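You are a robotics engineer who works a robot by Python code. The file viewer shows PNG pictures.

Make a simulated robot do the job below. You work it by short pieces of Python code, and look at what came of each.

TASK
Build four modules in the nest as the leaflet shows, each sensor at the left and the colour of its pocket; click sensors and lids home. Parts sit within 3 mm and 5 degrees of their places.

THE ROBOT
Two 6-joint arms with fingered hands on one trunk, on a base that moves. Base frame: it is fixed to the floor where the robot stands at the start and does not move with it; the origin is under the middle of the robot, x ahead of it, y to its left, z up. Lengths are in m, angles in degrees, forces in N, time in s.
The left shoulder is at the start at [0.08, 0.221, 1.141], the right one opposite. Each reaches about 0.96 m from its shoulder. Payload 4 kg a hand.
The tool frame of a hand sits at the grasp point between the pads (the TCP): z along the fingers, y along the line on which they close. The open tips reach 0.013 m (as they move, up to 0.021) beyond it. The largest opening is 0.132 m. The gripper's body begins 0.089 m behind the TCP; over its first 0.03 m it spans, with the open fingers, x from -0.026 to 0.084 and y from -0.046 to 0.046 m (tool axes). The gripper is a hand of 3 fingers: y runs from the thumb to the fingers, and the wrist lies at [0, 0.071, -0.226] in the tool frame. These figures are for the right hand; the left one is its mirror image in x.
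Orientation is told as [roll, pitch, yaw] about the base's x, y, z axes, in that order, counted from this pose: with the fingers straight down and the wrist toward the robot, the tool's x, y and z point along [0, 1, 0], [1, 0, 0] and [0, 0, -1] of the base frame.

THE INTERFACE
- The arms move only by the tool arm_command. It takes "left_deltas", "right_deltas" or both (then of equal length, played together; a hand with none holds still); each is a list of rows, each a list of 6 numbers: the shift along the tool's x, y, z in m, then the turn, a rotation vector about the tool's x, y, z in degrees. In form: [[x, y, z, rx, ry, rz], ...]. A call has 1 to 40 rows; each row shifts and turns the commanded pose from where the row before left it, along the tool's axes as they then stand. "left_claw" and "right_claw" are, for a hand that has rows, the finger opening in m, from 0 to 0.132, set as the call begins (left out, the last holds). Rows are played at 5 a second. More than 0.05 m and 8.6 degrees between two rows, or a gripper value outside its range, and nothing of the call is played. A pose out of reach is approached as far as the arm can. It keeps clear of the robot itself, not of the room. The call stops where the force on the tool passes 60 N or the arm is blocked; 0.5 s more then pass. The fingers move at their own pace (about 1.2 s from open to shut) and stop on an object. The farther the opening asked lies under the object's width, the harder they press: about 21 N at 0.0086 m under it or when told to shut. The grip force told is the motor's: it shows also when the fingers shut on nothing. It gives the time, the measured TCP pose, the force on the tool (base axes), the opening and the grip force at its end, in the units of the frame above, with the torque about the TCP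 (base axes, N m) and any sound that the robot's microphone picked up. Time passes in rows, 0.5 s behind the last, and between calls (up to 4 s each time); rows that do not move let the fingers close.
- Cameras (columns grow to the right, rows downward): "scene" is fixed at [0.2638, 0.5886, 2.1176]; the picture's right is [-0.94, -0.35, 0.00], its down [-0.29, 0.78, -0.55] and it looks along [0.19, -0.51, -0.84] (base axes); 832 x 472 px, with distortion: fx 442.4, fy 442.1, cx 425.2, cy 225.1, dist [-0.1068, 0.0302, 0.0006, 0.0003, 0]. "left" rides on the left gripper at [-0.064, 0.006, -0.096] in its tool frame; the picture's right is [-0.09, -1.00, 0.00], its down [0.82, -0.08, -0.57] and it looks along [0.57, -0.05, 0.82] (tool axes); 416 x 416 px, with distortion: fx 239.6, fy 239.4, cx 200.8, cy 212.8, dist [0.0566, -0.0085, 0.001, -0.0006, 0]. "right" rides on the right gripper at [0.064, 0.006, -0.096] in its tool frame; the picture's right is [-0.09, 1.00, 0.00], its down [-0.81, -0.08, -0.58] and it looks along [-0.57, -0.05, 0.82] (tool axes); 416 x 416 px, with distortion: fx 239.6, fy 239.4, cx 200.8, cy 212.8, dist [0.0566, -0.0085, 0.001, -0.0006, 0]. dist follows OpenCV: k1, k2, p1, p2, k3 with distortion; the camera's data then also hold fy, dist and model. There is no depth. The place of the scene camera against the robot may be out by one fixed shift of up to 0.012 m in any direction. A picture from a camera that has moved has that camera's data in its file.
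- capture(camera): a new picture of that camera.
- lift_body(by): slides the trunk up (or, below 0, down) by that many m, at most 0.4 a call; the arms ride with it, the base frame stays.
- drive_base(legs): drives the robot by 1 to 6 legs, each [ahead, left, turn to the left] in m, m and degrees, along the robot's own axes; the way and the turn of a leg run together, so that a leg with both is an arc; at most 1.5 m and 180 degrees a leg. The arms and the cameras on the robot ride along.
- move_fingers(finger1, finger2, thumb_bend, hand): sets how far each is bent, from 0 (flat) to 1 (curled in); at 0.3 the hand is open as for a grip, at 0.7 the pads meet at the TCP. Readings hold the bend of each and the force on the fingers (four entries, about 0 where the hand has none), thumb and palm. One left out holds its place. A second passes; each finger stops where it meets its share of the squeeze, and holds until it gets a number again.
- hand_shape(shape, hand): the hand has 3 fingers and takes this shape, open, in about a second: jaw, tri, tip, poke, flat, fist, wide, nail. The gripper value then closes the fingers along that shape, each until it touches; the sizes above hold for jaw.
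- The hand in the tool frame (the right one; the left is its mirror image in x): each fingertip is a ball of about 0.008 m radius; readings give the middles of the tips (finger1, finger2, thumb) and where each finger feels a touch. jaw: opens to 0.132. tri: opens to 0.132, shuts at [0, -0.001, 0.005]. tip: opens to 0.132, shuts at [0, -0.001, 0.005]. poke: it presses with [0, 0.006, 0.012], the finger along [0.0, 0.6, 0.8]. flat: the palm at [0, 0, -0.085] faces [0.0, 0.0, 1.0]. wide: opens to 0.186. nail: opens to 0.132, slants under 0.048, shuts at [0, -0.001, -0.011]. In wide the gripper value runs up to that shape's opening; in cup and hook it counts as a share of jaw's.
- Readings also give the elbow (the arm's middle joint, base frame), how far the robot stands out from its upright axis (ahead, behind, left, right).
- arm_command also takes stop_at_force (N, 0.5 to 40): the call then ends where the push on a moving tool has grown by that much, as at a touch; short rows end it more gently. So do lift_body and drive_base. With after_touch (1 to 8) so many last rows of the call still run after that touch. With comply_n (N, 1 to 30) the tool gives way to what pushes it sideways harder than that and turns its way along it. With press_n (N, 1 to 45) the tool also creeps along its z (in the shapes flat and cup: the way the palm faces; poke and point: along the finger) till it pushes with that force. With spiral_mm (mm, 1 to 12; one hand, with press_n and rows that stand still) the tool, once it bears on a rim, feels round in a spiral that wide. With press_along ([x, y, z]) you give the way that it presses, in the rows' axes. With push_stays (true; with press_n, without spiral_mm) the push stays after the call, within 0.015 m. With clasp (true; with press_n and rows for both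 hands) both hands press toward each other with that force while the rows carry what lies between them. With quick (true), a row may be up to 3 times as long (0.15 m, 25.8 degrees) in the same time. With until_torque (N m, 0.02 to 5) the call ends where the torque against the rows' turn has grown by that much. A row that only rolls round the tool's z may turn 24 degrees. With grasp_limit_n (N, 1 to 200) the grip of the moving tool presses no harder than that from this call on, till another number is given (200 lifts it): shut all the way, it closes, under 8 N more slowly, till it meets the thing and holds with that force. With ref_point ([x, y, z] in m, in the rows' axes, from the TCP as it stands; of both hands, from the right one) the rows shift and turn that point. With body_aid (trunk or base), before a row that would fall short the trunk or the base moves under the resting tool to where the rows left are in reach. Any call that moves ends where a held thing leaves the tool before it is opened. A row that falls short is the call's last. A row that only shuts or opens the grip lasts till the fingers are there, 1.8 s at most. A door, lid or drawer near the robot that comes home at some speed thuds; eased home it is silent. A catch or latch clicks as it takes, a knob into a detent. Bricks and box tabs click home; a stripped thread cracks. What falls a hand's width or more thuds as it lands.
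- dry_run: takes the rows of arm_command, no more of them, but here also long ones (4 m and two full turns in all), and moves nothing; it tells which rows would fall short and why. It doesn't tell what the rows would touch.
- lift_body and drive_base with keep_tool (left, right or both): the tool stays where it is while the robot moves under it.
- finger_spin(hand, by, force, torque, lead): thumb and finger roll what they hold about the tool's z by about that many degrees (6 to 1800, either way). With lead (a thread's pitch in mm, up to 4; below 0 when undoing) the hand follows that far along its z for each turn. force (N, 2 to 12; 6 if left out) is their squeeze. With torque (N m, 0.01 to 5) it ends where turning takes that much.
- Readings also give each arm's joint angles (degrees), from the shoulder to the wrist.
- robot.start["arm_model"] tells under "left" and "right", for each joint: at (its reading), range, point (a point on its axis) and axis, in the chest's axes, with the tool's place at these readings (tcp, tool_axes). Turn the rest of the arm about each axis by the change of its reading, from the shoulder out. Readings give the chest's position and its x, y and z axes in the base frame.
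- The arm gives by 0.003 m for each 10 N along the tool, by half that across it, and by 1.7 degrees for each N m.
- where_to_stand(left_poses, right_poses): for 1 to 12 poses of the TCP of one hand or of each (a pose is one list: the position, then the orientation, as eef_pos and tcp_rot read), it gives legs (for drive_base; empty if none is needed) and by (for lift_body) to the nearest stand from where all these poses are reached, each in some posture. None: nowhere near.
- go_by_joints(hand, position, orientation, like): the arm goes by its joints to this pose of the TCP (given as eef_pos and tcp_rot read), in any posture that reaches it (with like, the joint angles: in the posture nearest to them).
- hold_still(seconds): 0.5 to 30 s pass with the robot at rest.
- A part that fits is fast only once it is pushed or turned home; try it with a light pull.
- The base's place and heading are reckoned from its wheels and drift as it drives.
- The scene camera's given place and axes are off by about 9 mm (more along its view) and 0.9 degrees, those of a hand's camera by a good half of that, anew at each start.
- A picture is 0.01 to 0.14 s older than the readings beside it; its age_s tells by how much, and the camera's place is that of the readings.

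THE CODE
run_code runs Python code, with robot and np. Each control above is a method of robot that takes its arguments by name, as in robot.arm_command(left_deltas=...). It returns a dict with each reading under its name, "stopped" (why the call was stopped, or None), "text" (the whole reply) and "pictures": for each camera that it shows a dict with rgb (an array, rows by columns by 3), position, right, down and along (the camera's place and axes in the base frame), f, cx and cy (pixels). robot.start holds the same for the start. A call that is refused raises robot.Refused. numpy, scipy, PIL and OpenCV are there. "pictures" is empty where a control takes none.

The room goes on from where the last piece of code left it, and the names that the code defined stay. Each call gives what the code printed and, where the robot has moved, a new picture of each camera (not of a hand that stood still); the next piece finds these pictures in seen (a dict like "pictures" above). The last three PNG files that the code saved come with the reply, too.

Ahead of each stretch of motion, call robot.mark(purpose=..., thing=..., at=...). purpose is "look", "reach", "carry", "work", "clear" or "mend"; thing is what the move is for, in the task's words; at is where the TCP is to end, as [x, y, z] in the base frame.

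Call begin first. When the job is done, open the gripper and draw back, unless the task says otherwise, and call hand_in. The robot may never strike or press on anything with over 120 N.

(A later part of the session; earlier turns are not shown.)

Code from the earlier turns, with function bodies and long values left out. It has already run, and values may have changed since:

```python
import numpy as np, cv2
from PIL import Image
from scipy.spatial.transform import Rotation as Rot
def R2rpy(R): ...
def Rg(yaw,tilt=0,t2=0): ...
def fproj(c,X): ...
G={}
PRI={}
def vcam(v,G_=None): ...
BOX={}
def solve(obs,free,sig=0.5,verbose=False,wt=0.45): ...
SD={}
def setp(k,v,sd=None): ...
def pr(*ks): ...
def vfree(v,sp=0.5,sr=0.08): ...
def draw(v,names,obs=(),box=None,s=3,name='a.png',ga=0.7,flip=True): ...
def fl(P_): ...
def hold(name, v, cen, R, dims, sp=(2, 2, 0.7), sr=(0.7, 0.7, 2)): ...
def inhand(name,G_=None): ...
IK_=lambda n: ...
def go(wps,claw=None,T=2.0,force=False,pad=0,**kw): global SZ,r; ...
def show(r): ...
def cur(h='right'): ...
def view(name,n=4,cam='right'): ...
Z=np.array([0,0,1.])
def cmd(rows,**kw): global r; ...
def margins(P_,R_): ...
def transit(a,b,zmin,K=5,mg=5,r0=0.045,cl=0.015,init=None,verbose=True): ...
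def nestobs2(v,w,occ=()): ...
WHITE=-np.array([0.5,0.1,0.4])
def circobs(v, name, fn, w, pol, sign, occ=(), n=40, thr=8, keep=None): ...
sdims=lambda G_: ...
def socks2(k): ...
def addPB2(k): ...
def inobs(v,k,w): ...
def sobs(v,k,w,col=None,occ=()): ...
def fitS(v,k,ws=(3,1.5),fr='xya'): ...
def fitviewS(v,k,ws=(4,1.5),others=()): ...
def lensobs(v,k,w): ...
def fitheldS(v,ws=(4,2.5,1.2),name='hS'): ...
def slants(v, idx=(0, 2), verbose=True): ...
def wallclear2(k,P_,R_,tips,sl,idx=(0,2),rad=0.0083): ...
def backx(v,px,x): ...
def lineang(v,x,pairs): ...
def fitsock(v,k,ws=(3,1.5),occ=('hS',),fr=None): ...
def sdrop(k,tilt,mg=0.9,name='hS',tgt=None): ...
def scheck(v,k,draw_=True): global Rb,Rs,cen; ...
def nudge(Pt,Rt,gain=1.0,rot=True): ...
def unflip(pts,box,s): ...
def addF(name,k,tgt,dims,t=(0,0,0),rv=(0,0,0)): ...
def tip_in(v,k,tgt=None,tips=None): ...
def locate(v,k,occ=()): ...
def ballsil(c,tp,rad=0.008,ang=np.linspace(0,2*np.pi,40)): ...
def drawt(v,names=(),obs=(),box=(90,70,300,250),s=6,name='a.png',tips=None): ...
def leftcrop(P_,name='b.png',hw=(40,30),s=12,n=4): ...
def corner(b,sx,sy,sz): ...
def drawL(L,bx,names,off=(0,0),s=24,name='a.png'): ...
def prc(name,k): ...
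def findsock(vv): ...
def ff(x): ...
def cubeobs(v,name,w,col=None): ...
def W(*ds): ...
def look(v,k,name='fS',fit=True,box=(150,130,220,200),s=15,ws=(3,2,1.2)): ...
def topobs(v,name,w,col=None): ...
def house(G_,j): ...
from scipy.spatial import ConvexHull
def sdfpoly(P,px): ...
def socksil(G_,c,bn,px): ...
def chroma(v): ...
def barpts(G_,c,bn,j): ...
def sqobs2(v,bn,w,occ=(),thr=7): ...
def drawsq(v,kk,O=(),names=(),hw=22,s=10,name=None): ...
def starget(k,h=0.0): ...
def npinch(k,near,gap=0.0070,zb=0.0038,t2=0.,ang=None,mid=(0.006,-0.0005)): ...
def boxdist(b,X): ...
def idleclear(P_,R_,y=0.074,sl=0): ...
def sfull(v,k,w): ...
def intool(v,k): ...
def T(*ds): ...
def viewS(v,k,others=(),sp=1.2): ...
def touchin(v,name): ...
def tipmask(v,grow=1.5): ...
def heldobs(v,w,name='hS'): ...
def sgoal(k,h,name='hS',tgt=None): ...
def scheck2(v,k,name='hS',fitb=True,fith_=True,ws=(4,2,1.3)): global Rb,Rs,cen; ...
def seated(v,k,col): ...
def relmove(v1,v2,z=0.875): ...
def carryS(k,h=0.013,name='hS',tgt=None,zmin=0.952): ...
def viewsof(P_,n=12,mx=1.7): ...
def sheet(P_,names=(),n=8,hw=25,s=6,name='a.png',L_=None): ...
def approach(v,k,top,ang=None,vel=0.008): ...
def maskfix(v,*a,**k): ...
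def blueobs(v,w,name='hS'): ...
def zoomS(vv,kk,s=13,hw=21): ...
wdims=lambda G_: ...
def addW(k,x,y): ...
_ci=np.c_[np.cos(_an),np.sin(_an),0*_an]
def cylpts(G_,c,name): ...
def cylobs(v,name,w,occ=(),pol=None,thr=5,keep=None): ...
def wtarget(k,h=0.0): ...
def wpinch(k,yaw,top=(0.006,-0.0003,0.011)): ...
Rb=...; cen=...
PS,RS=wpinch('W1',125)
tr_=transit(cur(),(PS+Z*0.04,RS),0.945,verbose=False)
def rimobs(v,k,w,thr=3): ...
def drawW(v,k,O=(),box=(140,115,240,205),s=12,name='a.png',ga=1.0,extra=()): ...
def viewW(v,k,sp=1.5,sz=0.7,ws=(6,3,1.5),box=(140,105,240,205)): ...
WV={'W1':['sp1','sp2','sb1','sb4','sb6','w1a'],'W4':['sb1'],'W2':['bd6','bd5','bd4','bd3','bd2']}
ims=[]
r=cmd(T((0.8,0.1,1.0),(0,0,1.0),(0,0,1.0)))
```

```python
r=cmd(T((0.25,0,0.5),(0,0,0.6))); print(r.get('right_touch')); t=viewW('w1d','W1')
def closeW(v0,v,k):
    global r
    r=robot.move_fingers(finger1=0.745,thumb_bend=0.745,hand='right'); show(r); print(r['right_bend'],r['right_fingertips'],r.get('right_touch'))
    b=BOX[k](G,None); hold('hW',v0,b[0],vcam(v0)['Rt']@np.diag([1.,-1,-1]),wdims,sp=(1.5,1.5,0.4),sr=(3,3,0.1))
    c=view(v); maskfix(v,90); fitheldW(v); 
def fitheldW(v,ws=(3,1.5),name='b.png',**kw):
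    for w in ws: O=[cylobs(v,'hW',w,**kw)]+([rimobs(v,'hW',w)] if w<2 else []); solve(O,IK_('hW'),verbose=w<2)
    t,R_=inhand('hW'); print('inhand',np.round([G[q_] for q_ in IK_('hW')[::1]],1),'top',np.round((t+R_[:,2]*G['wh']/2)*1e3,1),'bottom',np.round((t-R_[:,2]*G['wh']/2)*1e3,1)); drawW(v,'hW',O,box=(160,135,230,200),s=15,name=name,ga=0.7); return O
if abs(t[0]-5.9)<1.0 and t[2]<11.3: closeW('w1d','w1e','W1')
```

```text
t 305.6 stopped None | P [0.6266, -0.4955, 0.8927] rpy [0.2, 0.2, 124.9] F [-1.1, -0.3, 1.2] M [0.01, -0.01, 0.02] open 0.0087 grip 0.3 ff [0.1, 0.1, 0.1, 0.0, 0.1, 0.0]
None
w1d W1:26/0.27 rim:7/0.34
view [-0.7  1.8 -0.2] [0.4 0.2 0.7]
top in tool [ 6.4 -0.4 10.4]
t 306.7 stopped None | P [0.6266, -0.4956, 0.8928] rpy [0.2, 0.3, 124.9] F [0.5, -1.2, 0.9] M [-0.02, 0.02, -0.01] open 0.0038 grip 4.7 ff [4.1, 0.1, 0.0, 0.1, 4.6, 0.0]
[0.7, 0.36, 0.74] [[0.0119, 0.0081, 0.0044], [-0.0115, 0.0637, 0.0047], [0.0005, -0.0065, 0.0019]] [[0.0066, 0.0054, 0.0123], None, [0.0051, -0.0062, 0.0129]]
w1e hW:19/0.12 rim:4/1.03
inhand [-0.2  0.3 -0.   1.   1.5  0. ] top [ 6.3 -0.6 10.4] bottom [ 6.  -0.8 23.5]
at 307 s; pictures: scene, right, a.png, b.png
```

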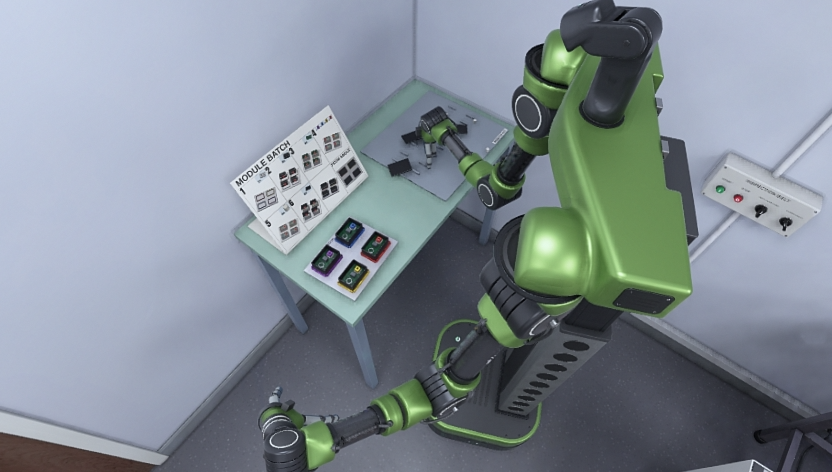

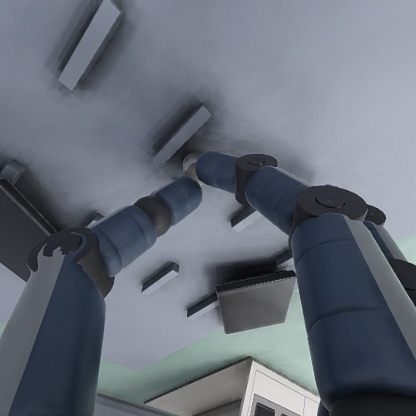

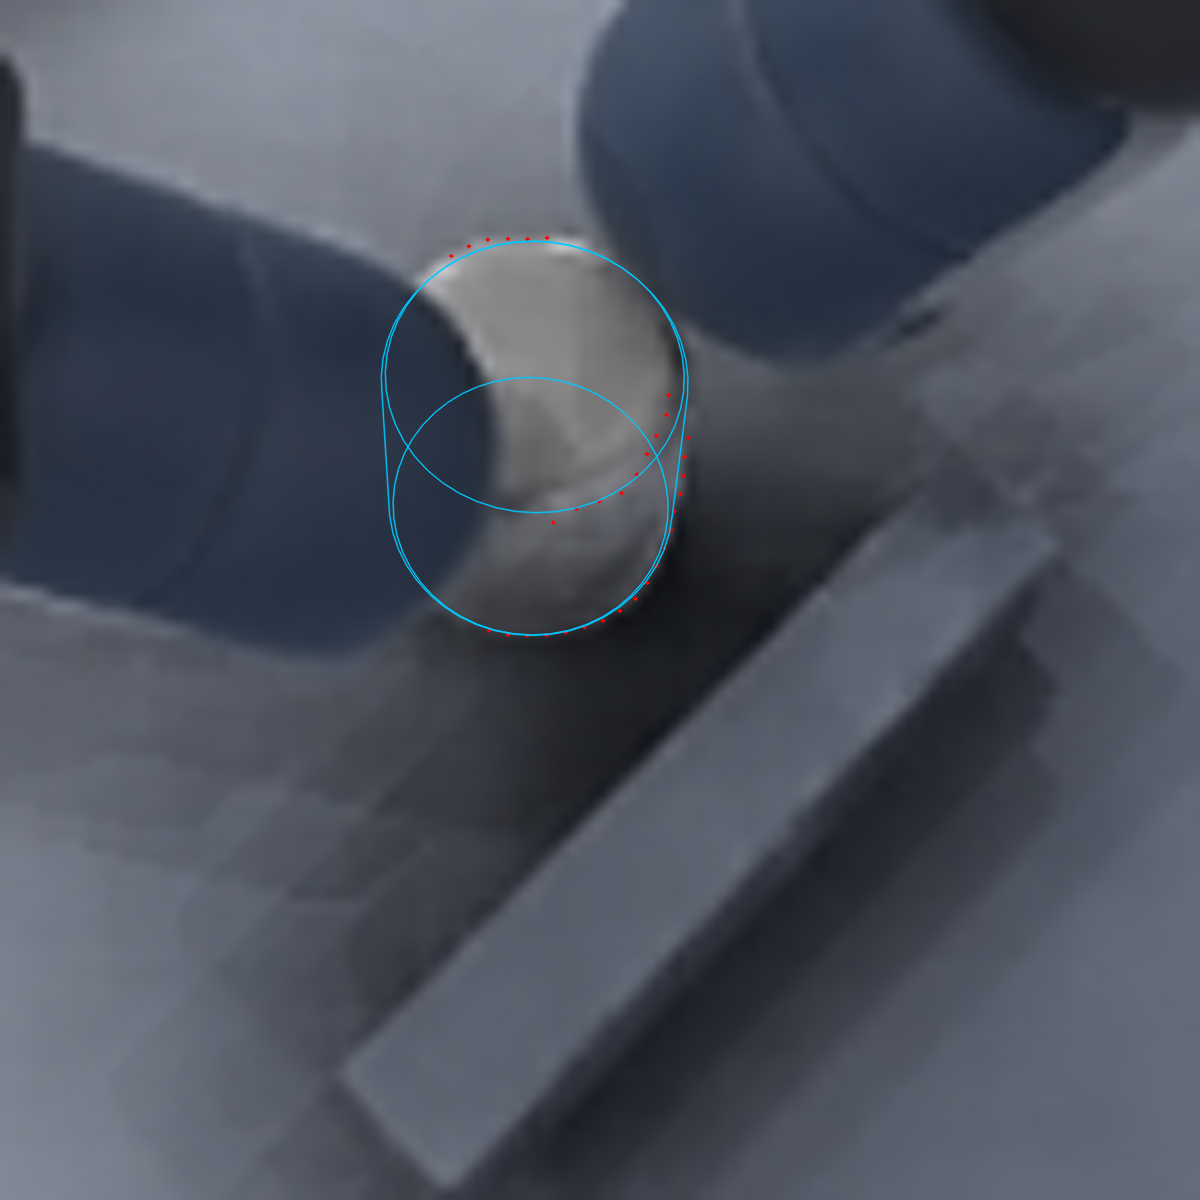

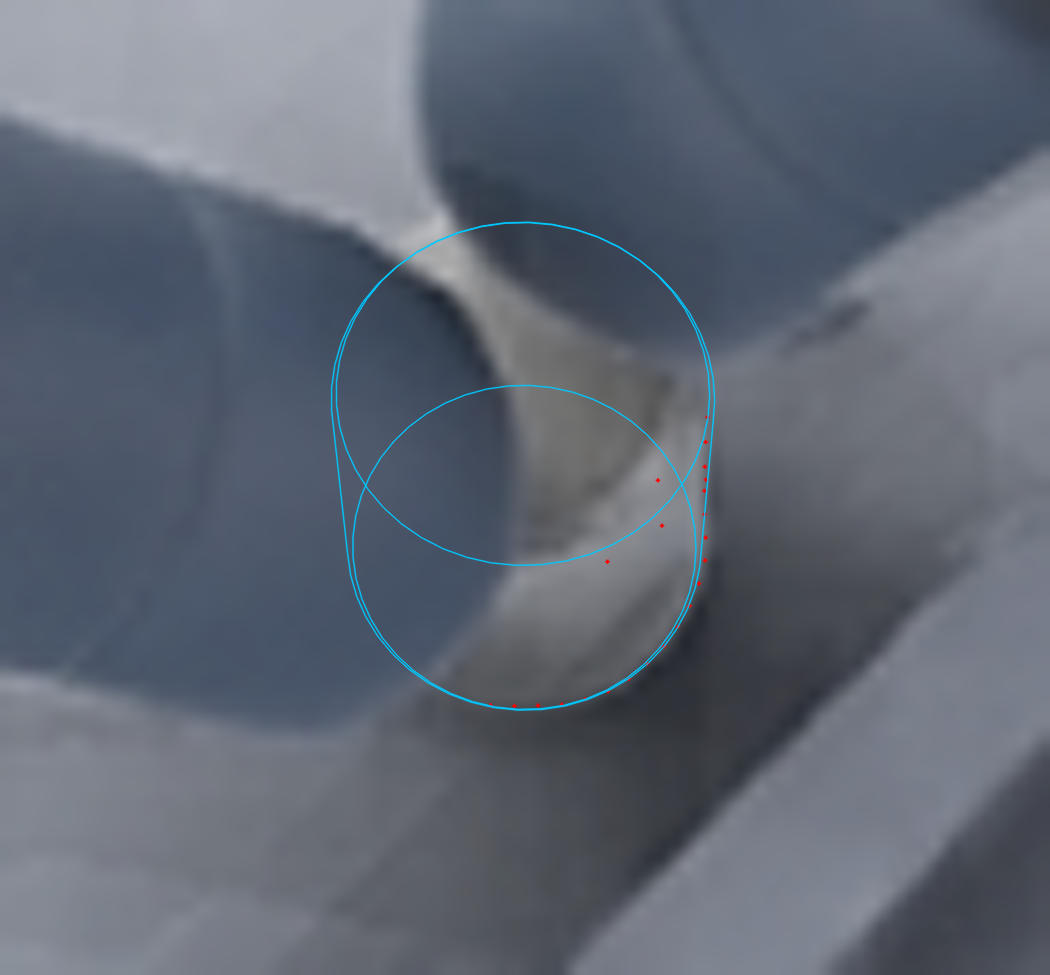

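```python
robot.mark(purpose='carry',thing='white cylinder',at=fl(wtarget('Pp')[0]+Z*0.017))
r=cmd(T((0,0,-0.6),(0,0,-0.8),(0,0,-1.5),(0,0,-3),(0,0,-4))); print(r['right_bend'],r.get('right_touch'))
c=view('w1f'); maskfix('w1f',90)
def fitheldW(v,ws=(3,1.5),name='b.png',**kw):
    for w in ws: O=[cylobs(v,'hW',w,**kw)]; solve(O,IK_('hW'),verbose=w<2)
    t,R_=inhand('hW'); print('inhand',np.round([G[q_] for q_ in IK_('hW')[::1]],1),'top',np.round((t+R_[:,2]*G['wh']/2)*1e3,1),'bottom',np.round((t-R_[:,2]*G['wh']/2)*1e3,1)); drawW(v,'hW',O,box=(160,135,230,200),s=15,name=name,ga=0.7); return O
O=fitheldW('w1f')
```

```text
t 308.1 stopped None | P [0.6269, -0.4947, 0.9018] rpy [0.1, 0.3, 124.9] F [-0.6, -0.1, -0.3] M [-0.01, -0.03, 0.02] open 0.0038 grip 4.4 ff [3.9, 0.1, 0.1, 0.0, 3.9, 0.0]
[0.69, 0.36, 0.74] [[0.007, 0.0075, 0.0125], None, [0.0056, -0.0052, 0.0116]]
w1f hW:18/0.18
inhand [-0.6 -0.3  0.   0.9  0.   0. ] top [ 5.7 -0.  10.3] bottom [ 5.7 -0.2 23.5]
at 308 s; pictures: scene, right, b.png
```

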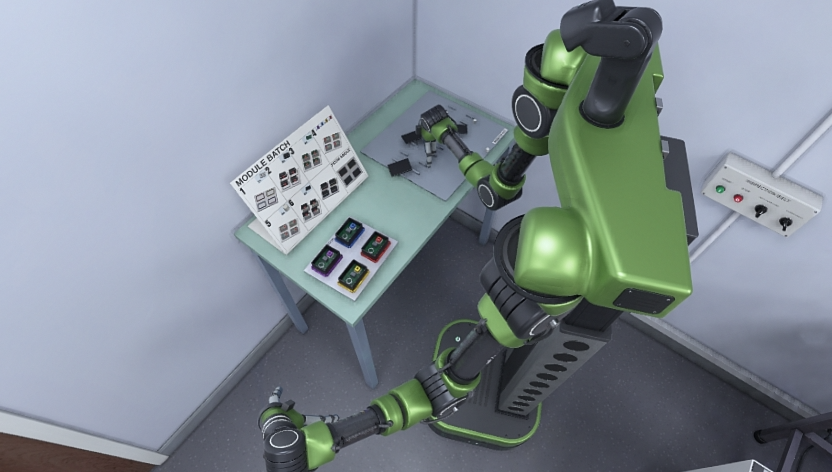

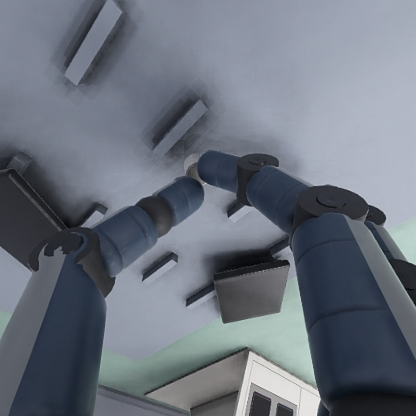

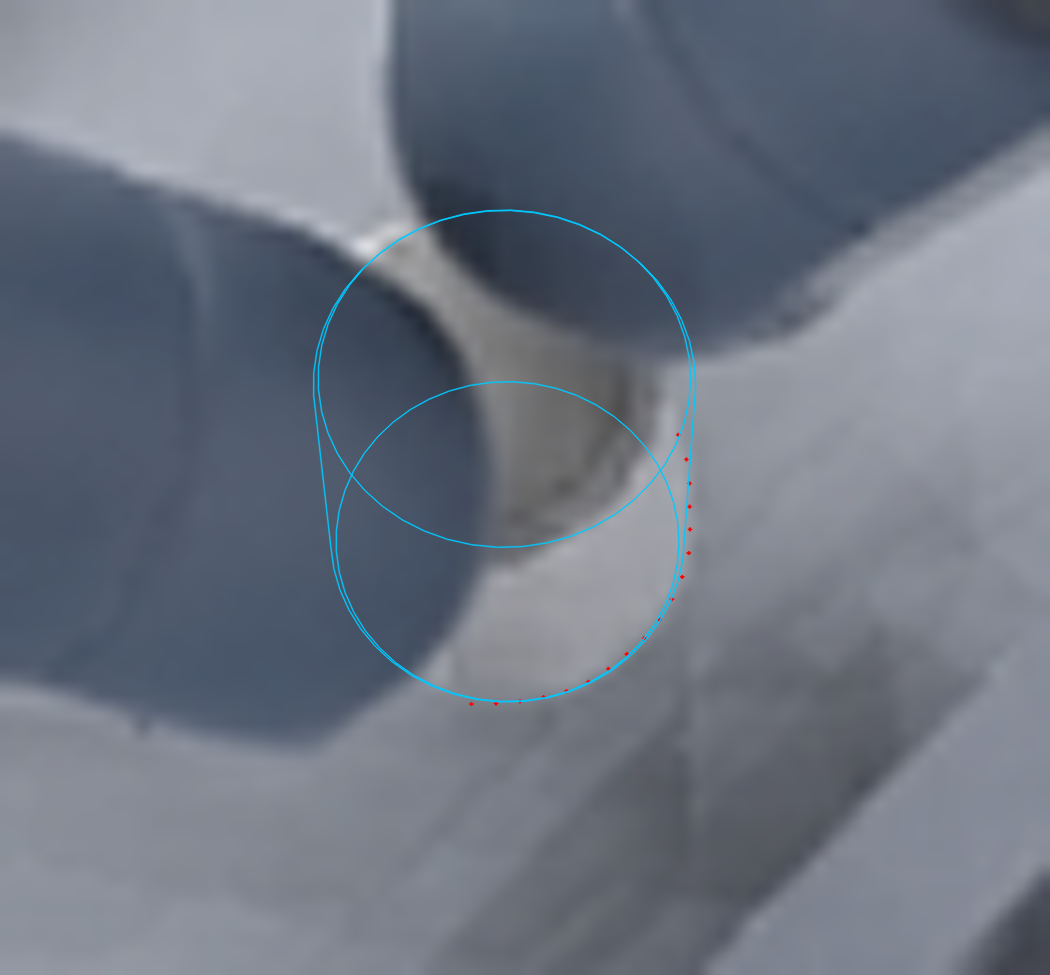

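```python
def wgoal(k,h,yaw=152):
    cen,Rb=wtarget(k); t,Ri=inhand('hW'); R0_=Rg(yaw); ax=R0_@Ri[:,2]; rv=np.cross(ax,Z); Rt=Rot.from_rotvec(rv).as_matrix()@R0_
    return cen+Z*h-Rt@t,Rt
def carryW(k,h=0.013,zmin=0.952,yaw=152,iy=0.0637):
    Pt,Rt=wgoal(k,h,yaw); print(np.round(Pt,4),np.round(R2rpy(Rt),1),idleclear(Pt-Z*h,Rt,iy,5))
    P0,R0c=cur(); a=(np.r_[P0[:2],max(P0[2]+0.01,0.928)],R0c); b=(np.r_[Pt[:2],zmin-0.003],Rt)
    tr_=transit(a,b,zmin,verbose=False); go([(a[0],a[1],0.02)]+[(p,R_,0.036,6) for p,R_ in tr_]+[(Pt,Rt,0.015)]); print(r['right_bend'],r.get('right_touch'))
def ringcirc(c,k):
    b=BOX['B'+k](G,c); o=b[0]+b[1]@np.array([G['ox'],0,G['bT']/2+G['oh']]); return tuple(fproj(c,o+_ci*G[q_]) for q_ in('oo','oi'))
def ringobsW(v,k,w):
    c=vcam(v); Pc=fproj(c,cylpts(G,c,'hW')); bn='B'+k; Ph=fproj(c,np.array([corner(BOX[bn+'c'](G,c),a,b,d) for a in(-1,1) for b in(-1,1) for d in(-1,1)]))
    def mk(key):
        def fn(G_,c): b=BOX[bn](G_,c); return b[0]+b[1]@np.array([G_['ox'],0,G_['bT']/2+G_['oh']]),b[1],G_[key]
        return fn
    keep=lambda X,c:(sdfpoly(Pc,fproj(c,X))>1.8)&(sdfpoly(Ph,fproj(c,X))>0)
    oc=['wall%d'%j for j in range(4)]
    return [circobs(v,'ro',mk('oo'),w,WHITE,1,oc,n=56,keep=keep,thr=6),circobs(v,'ri',mk('oi'),w,WHITE,-1,oc,n=56,keep=keep,thr=6)]
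def wcheck(v,k,fith_=True,fitb=True,ws=(4,2,1.3),new=True):
    global cen,Rb
    if new: c=view(v,n=6); maskfix(v,90)
    ks=vfree(v); O=[]
    for i in (3,4,5): PRI[ks[i]]=(0,1.0)
    for w in ws:
        inobs(v,k,w); O2=nestobs2(v,w); solve(O2,ks)
    if fith_:
        c=vcam(v); ro,ri=ringcirc(c,k)
        keep=lambda X,px:(sdfpoly(ro,px)>2.5)|(sdfpoly(ri,px)<-2.0)
        for w in (2,1.3):
            O=[cylobs(v,'hW',w,pol=WHITE,keep=keep)]
            if O[0] is not None: solve(O,IK_('hW'),verbose=w<2)
    for w in (2.5,1.3):
        O2=nestobs2(v,w); Or=ringobsW(v,k,w); Os=topobs(v,'S'+k,w,{'Pp':'Sp','Pb':'Sb','Py':'Sy','Pr':'Sr'}[k]) if 'S'+k in BOX else []
        solve(O2+Or+Os,ks+(['B'+k+n for n in 'uva'] if fitb else []),verbose=w<2)
    cen,Rb=wtarget(k); c=vcam(v); b=BOX['hW'](G,c); bot=Rb.T@(b[0]-b[1][:,2]*b[2][2]-cen)*1e3+[0,0,G['wh']*500]; t,R_=inhand('hW')
    print('inhand bottom',np.round((t-R_[:,2]*G['wh']/2)*1e3,1),'board',np.round([G['B'+k+n] for n in 'uva'],2),'view',np.round([G[q_] for q_ in ks[3:]],1))
    print('bottom in ring frame',np.round(bot,2),'axis',np.round(np.degrees(Rb.T@b[1][:,2])[:2],1),'F',np.round(Rb.T@r['right_force'],1))
    bxx=(165,120,225,190); Image.fromarray(np.hstack([drawW(v,'hW',O+Or,box=bxx,s=12,name=None,ga=0.7,extra=ringcirc(c,k)),draw(v,[],box=bxx,s=12,name=None)])).save('a.png'); return bot
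addF('SPy','Py',starget,sdims,(-0.9,0.1,0),(0,0,0))
carryW('Pp'); bot=wcheck('w1g','Pp')
```

```text
[0.7715 0.0817 0.9252] [  0.   -0.9 152. ] {'Pp': 23.1, 'Pb': 136.9, 'Py': 21.6, 'Pr': 135.9}
rows 22 margins [62 23 43 36 43 13 42] max step 5.7 room 0.117 q_end [ -25   27    0   63  -35  -72 -114]
t 313.7 stopped None | P [0.7705, 0.0808, 0.9268] rpy [0.0, -1.1, 152.1] F [0.6, -0.8, -0.2] M [0.0, -0.01, 0.0] open 0.0034 grip 3.9 ff [3.8, 0.1, 0.0, 0.0, 3.7, 0.0]
   err mm/deg [-1.  -0.9  1.6] [0.1  0.15 0.1 ]
[0.69, 0.36, 0.74] [[0.0074, 0.0063, 0.0138], None, [0.0047, -0.0047, 0.0114]]
w1g hW:12/0.12
w1g nest:38/0.33 Pp0:21/0.10 Py2:20/0.23 ro:26/0.06 ri:21/0.12 SPp:45/0.33 lens:21/0.69
inhand bottom [ 5.3 -0.  23.5] board [-0.18  1.89 -0.24] view [-0.2  0.4 -0.3]
bottom in ring frame [ 0.76 -0.84 14.94] axis [0.1 0.4] F [ 0.7  0.7 -0.2]
at 314 s; pictures: scene, right, a.png
```

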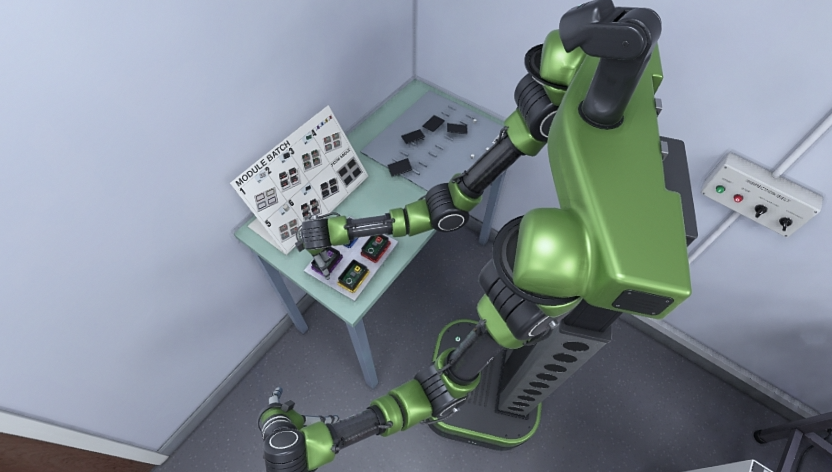

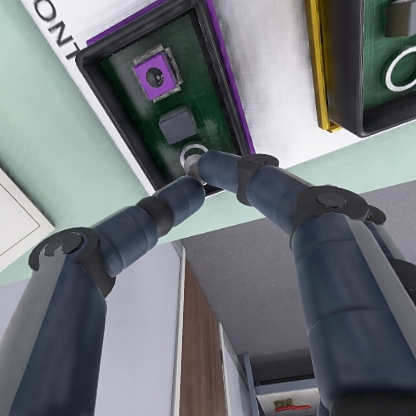

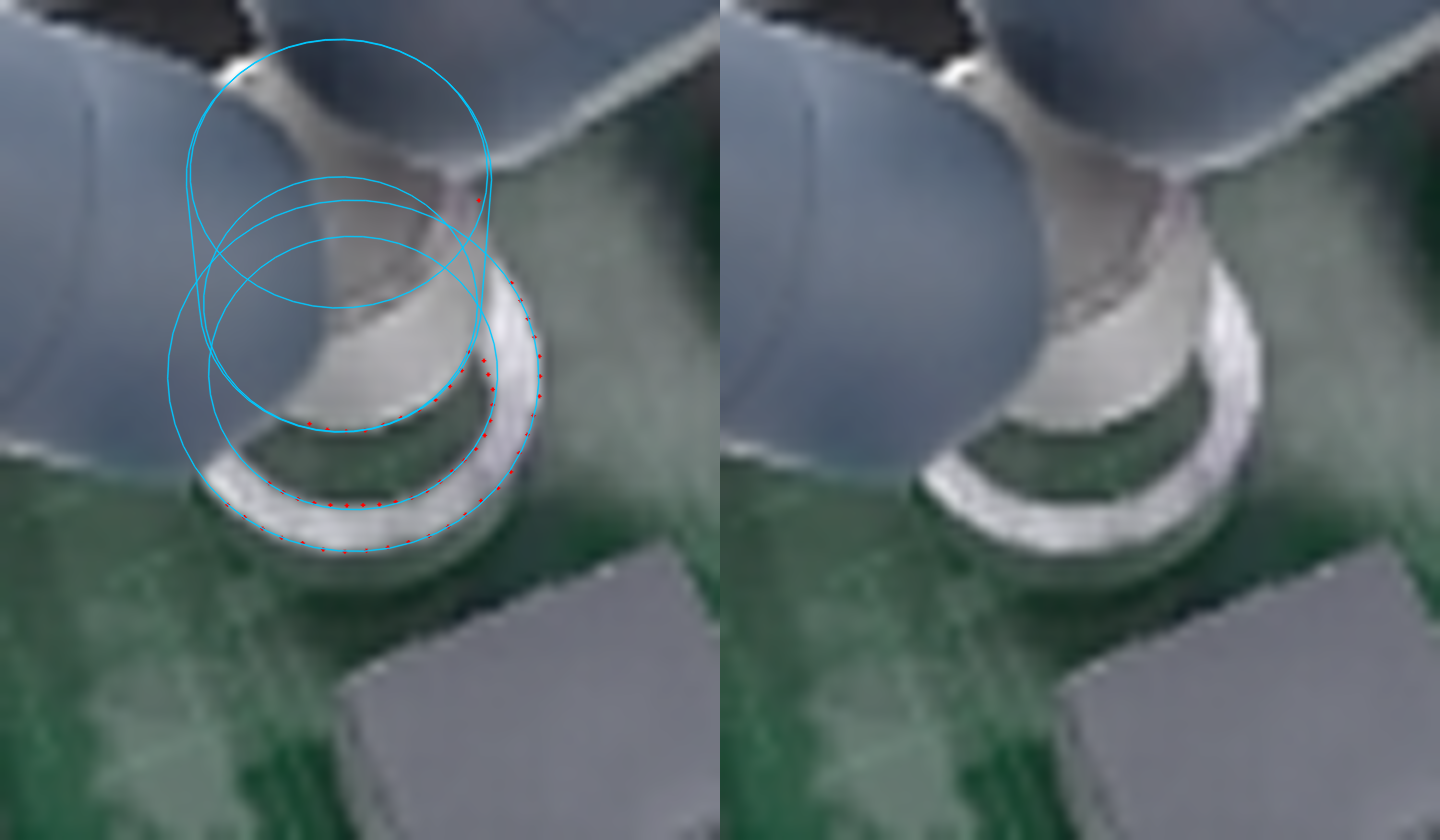

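```python
r=cmd(W((-0.25,0.5,-3),(0,0.2,-3),(0,0,-1.8)),stop_at_force=3); print(r.get('right_touch'))
bot=wcheck('w1h','Pp',fith_=False)
```

```text
t 314.7 stopped None | P [0.7714, 0.0811, 0.9184] rpy [0.0, -1.1, 152.1] F [0.5, 1.0, -0.5] M [0.02, 0.01, -0.01] open 0.0034 grip 3.8 ff [3.8, 0.1, 0.1, 0.0, 3.7, 0.0]
[[0.0069, 0.0067, 0.0142], None, [0.0041, -0.0048, 0.0125]]
w1h nest:30/0.38 Pp0:21/0.07 Py2:20/0.29 ro:23/0.13 ri:14/0.07 SPp:50/0.38 lens:22/0.54
inhand bottom [ 5.3 -0.  23.5] board [-0.41  1.88 -0.23] view [-0.2  0.7  0.6]
bottom in ring frame [ 0.6  -0.72  7.51] axis [0.1 0.5] F [-1.1  0.3 -0.5]
at 315 s; pictures: scene, right, a.png
```

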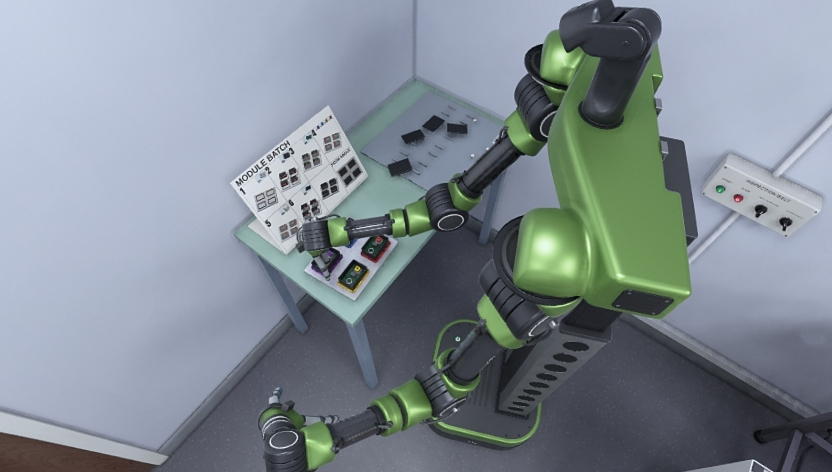

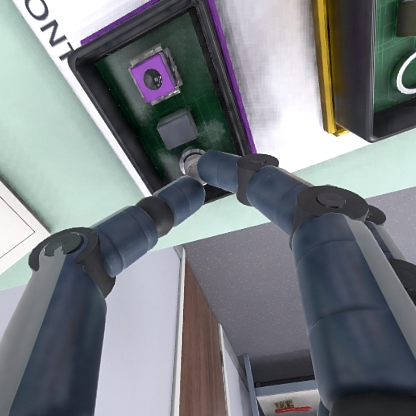

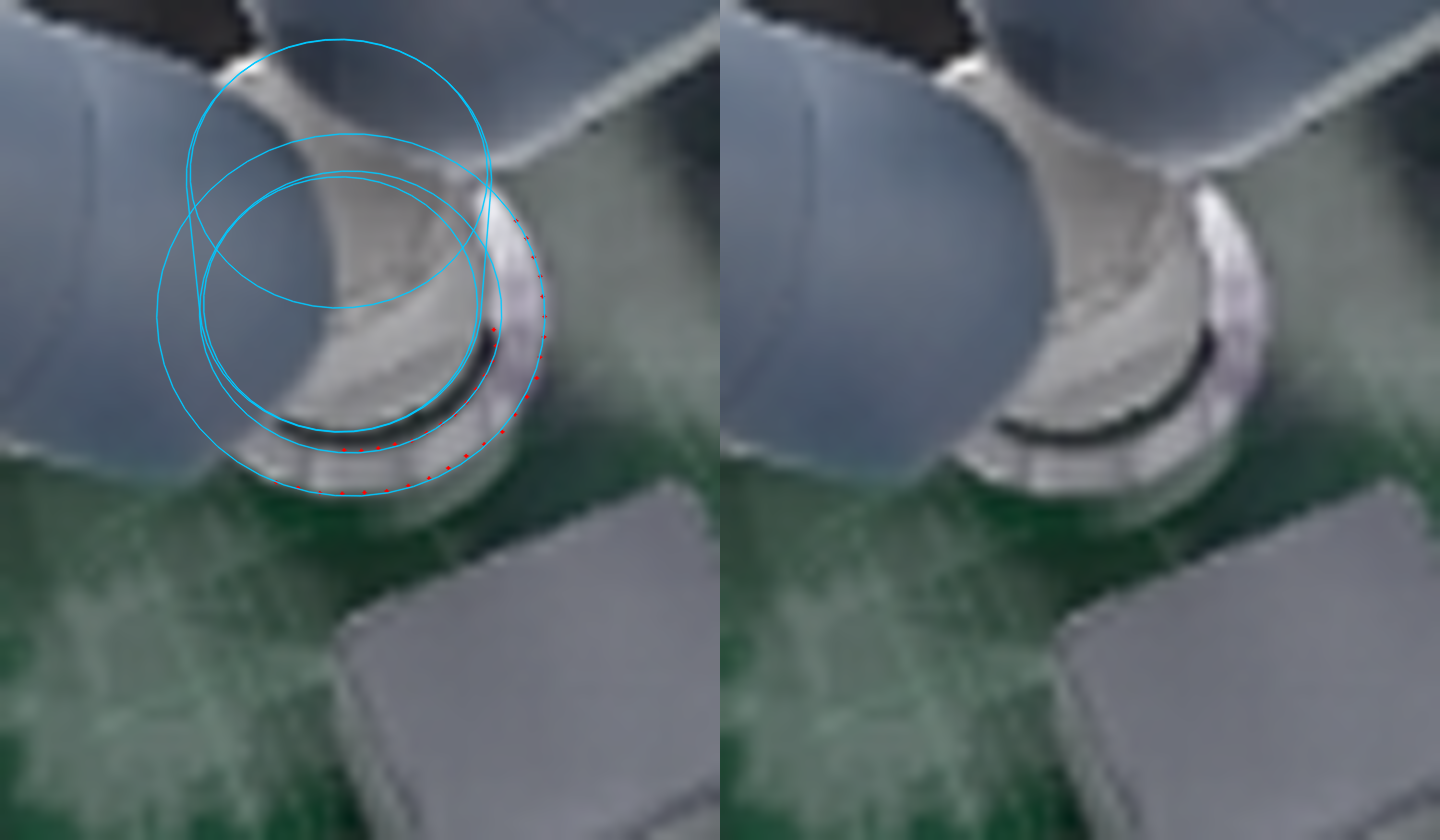

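```python
r=cmd(W((-0.4,0.5,-0.3),(0,0,-0.5))); print(r.get('right_touch'))
bot=wcheck('w1i','Pp',fith_=False)
```

```text
t 315.4 stopped None | P [0.7726, 0.0813, 0.9188] rpy [0.0, -1.1, 152.1] F [-0.1, 0.0, 0.2] M [0.01, -0.02, -0.01] open 0.0034 grip 4.0 ff [3.7, 0.0, 0.0, 0.0, 3.7, 0.0]
[[0.0075, 0.0074, 0.0142], None, [0.0055, -0.0049, 0.012]]
w1i nest:30/0.32 Pp0:20/0.10 Py2:19/0.24 ro:22/0.23 SPp:50/0.34 lens:24/0.53
inhand bottom [ 5.3 -0.  23.5] board [-0.38  1.84 -0.22] view [-0.6  0.2 -0.4]
bottom in ring frame [ 0.47 -0.1   6.46] axis [0.1 0.5] F [ 0.  -0.1  0.2]
at 315 s; pictures: scene, a.png
```

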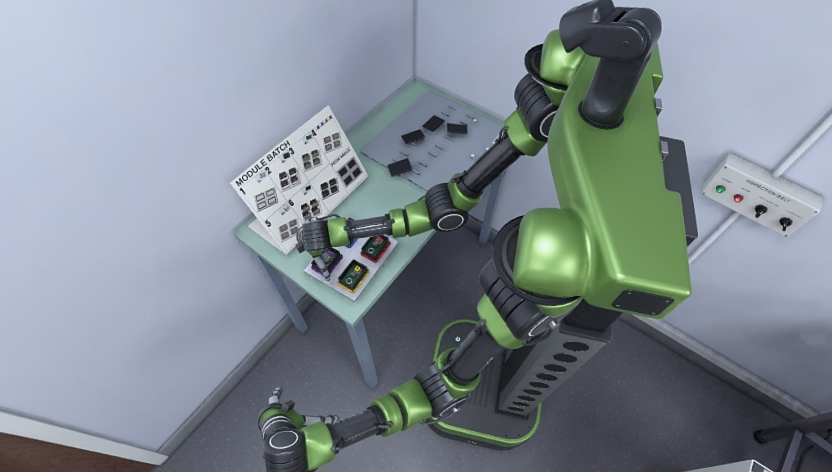

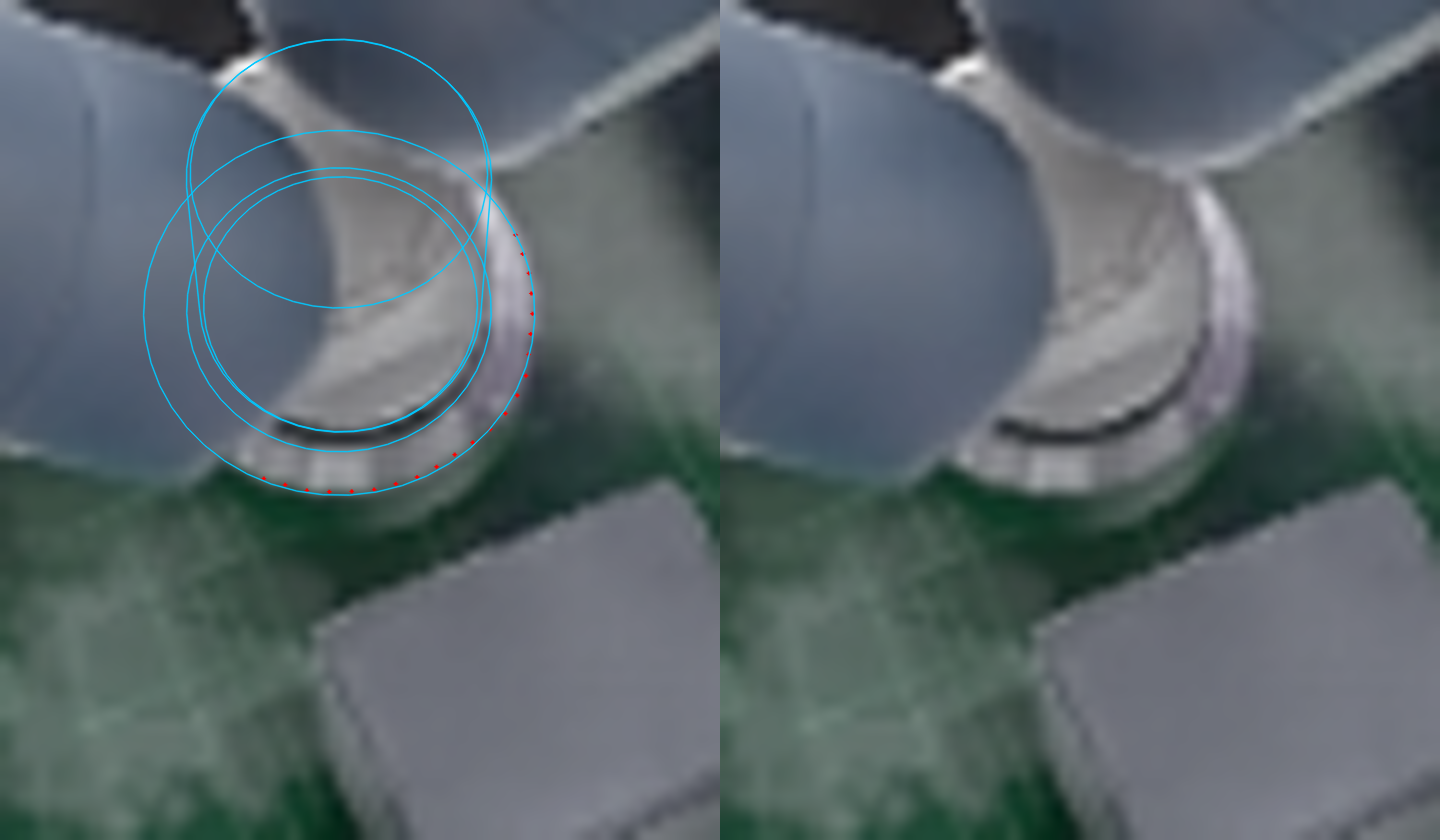

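```python
r=cmd(W((-0.12,-0.05,-0.8),(0,0,-1),(0,0,-1),(0,0,-1)),stop_at_force=2.2); print(r.get('right_touch'))
bot=wcheck('w1j','Pp',fith_=False)
```

```text
t 316.8 stopped None | P [0.7705, 0.0826, 0.9152] rpy [0.0, -1.1, 152.1] F [0.3, 0.0, -0.3] M [0.02, 0.0, 0.0] open 0.0034 grip 3.3 ff [3.8, 0.0, 0.0, 0.0, 3.8, 0.0]
[[0.0064, 0.0072, 0.0142], None, [0.0054, -0.0048, 0.0117]]
w1j nest:27/0.33 Pp0:22/0.14 Py2:20/0.23 ro:18/0.33 ri:5/0.35 SPp:54/0.37 lens:24/0.28
inhand bottom [ 5.3 -0.  23.5] board [-0.16  1.26  0.01] view [-0.5 -0.2 -0.5]
bottom in ring frame [ 0.37 -0.95  3.08] axis [0.1 0.4] F [-0.1  0.3 -0.3]
at 317 s; pictures: scene, right, a.png
```

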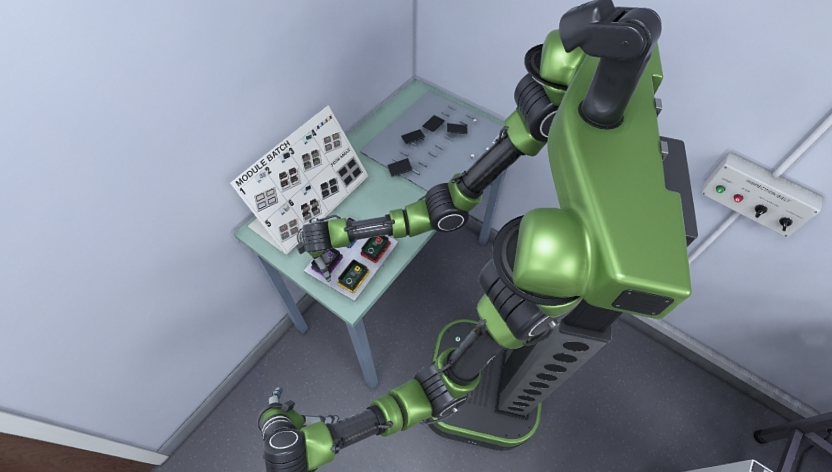

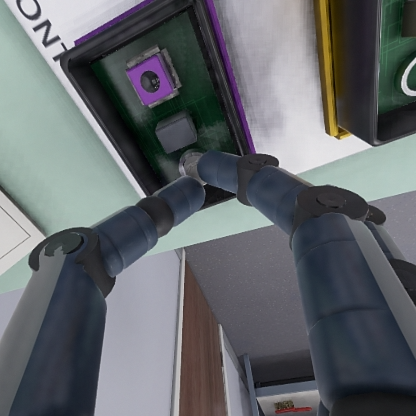

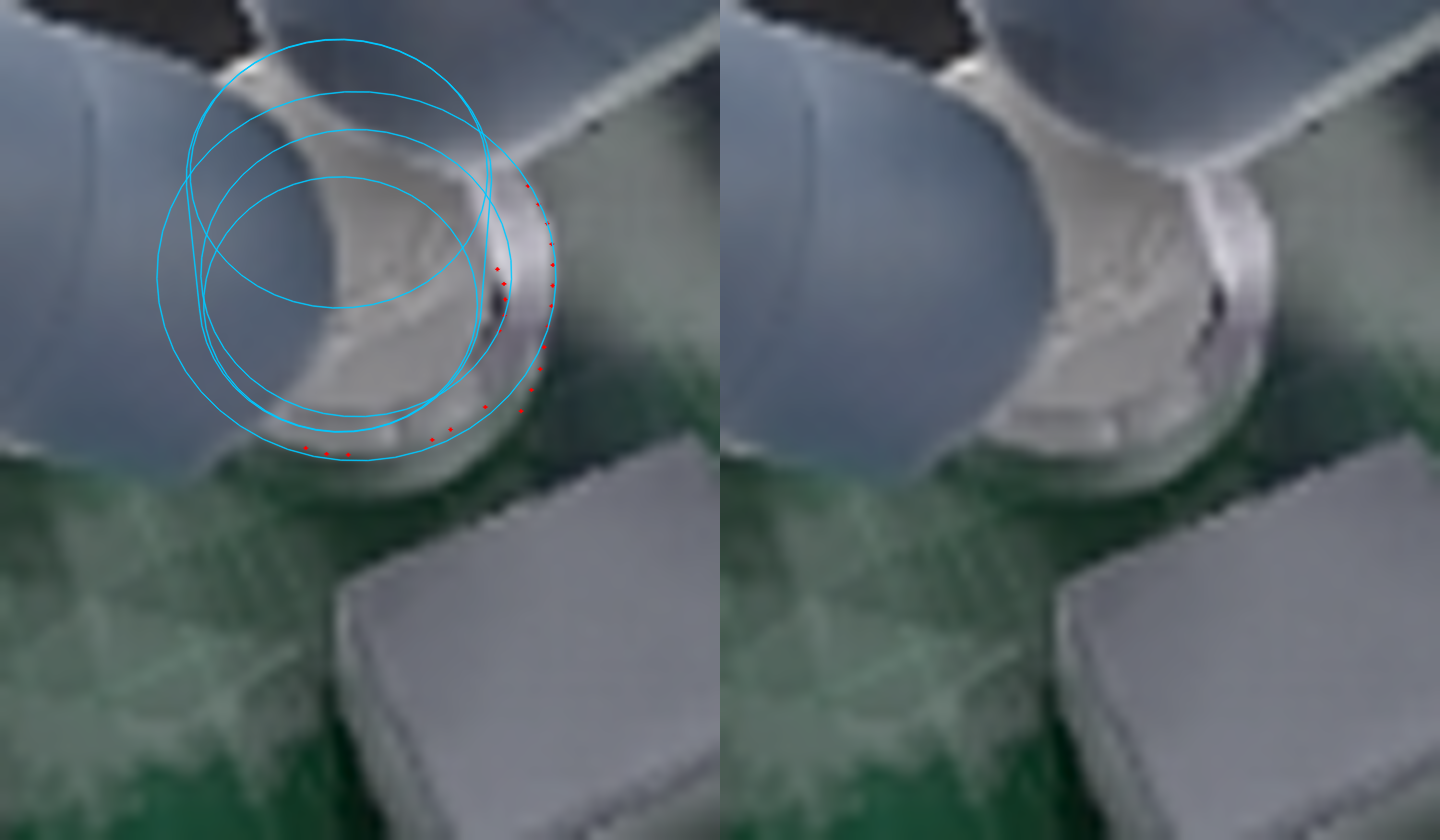

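```python
r=cmd(W((0,0.15,-1),(0,0,-1),(0,0,-1),(0,0,-1),(0,0,-0.8)),stop_at_force=2.5); print(r.get('right_touch'))
bot=wcheck('w1k','Pp',fith_=False)
```

```text
t 318.4 stopped stopped in row 5 (right hand): the force on the tool changed by as much as was asked; the commanded pose now lies on the row's line, as far along as the tool got | P [0.7729, 0.0801, 0.9131] rpy [0.0, -1.1, 152.1] F [0.3, 0.3, 0.6] M [0.01, 0.05, -0.03] open 0.0036 grip 3.5 ff [4.0, 0.0, 0.0, 0.0, 3.5, 0.0]
   > stopped in row 5 (right hand): the force on the tool changed by as much as was asked; the commanded pose now lies on the row's line, as far along as the tool got
[[0.0079, 0.0065, 0.0129], None, [0.0042, -0.0044, 0.012]]
w1k nest:29/0.12 Pp0:12/0.13 Py2:21/0.29 ro:20/0.31 SPp:64/0.45 lens:24/0.63
inhand bottom [ 5.3 -0.  23.5] board [-0.32  1.86 -0.23] view [-1.3  0.3 -0.1]
bottom in ring frame [0.46 0.27 1.02] axis [0.1 0.4] F [-0.3  0.2  0.6]
at 318 s; pictures: scene, a.png
```

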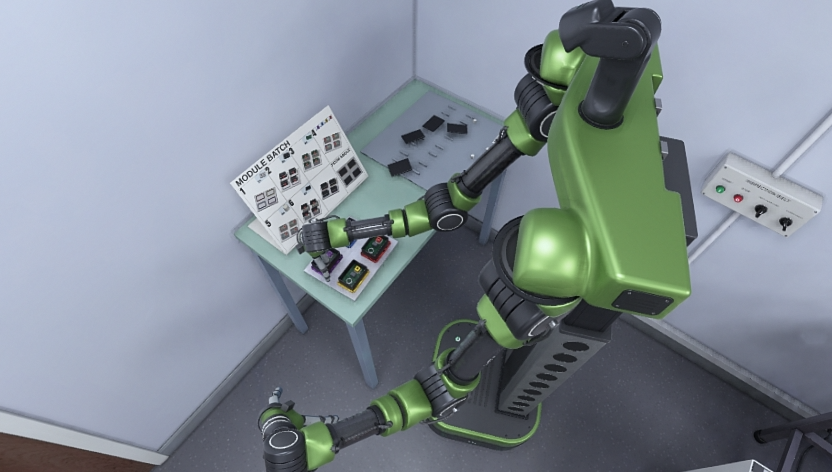

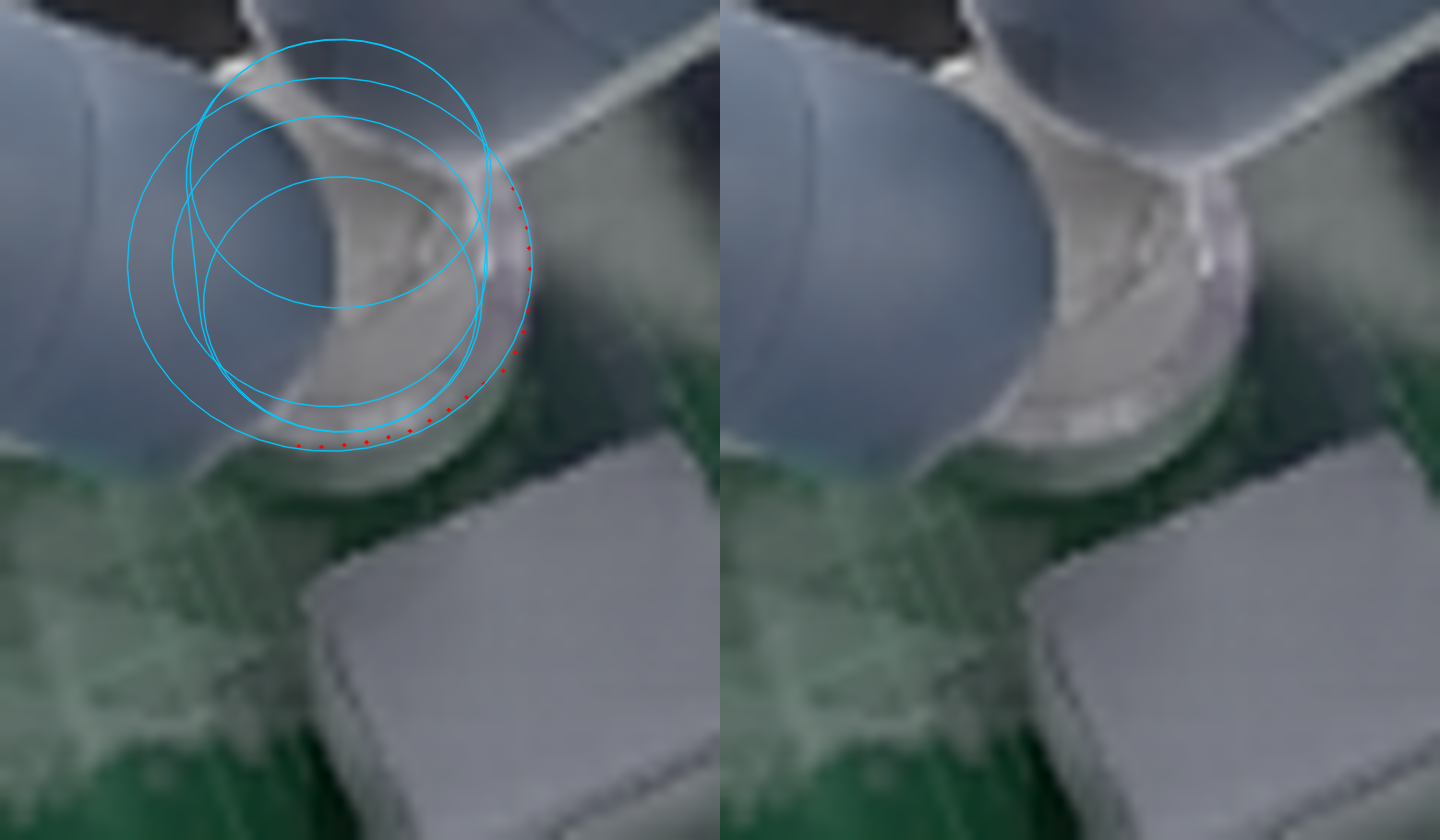

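```python
def leaveW(v,k,f2=None):
    global r
    robot.mark(purpose='clear',thing='white cylinder',at=fl(cur()[0]+Z*0.031))
    r=robot.move_fingers(finger1=0.688,thumb_bend=0.697,hand='right'); show(r); print(r['right_bend'],r['right_fingertips'],r.get('right_touch'))
    r=cmd(W((0,0,3),(0,0,7),(0,0,10),(0,0,11)))
    c=view(v); maskfix(v,90); ks=vfree(v); nm='W'+k
    addF(nm,k,wtarget,wdims,(0,0,0),(0,0,0)); setp(nm+'_t2',0,0.1); setp(nm+'_r0',0,0.5); setp(nm+'_r1',0,0.5); setp(nm+'_r2',0,0.1); setp(nm+'_t0',0,1); setp(nm+'_t1',0,1)
    for w in (4,2,1.3): inobs(v,k,w); O2=nestobs2(v,w); solve(O2,ks)
    c=vcam(v); x,y=fproj(c,np.array([BOX['B'+k](G,None)[0]]))[0].astype(int); bxx=(max(x-60,0),max(y-60,0),x+60,y+70)
    Image.fromarray(np.hstack([drawW(v,nm,box=bxx,s=6,name=None,ga=0.7,extra=ringcirc(c,k)),draw(v,[],box=bxx,s=6,name=None)])).save('a.png')
leaveW('w1l','Pp')
```

```text
t 319.8 stopped None | P [0.7724, 0.0802, 0.9131] rpy [0.0, -1.1, 152.1] F [-0.6, 0.4, 0.6] M [0.02, 0.01, -0.02] open 0.0114 grip 0.5 ff [0.1, 0.1, 0.1, 0.0, 0.8, 0.0]
[0.68, 0.36, 0.67] [[0.012, 0.0103, 0.0051], [-0.0115, 0.0637, 0.0047], [0.0002, -0.0125, 0.0042]] [None, None, [-0.0022, -0.0221, 0.0048]]
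t 321.1 stopped None | P [0.7697, 0.084, 0.9434] rpy [0.0, -1.1, 152.1] F [-0.5, 0.1, 0.3] M [-0.03, 0.0, 0.02] open 0.01 grip 0.0 ff [0.0, 0.0, 0.1, 0.1, 0.0, 0.0]
at 321 s; pictures: scene, right, a.png
```

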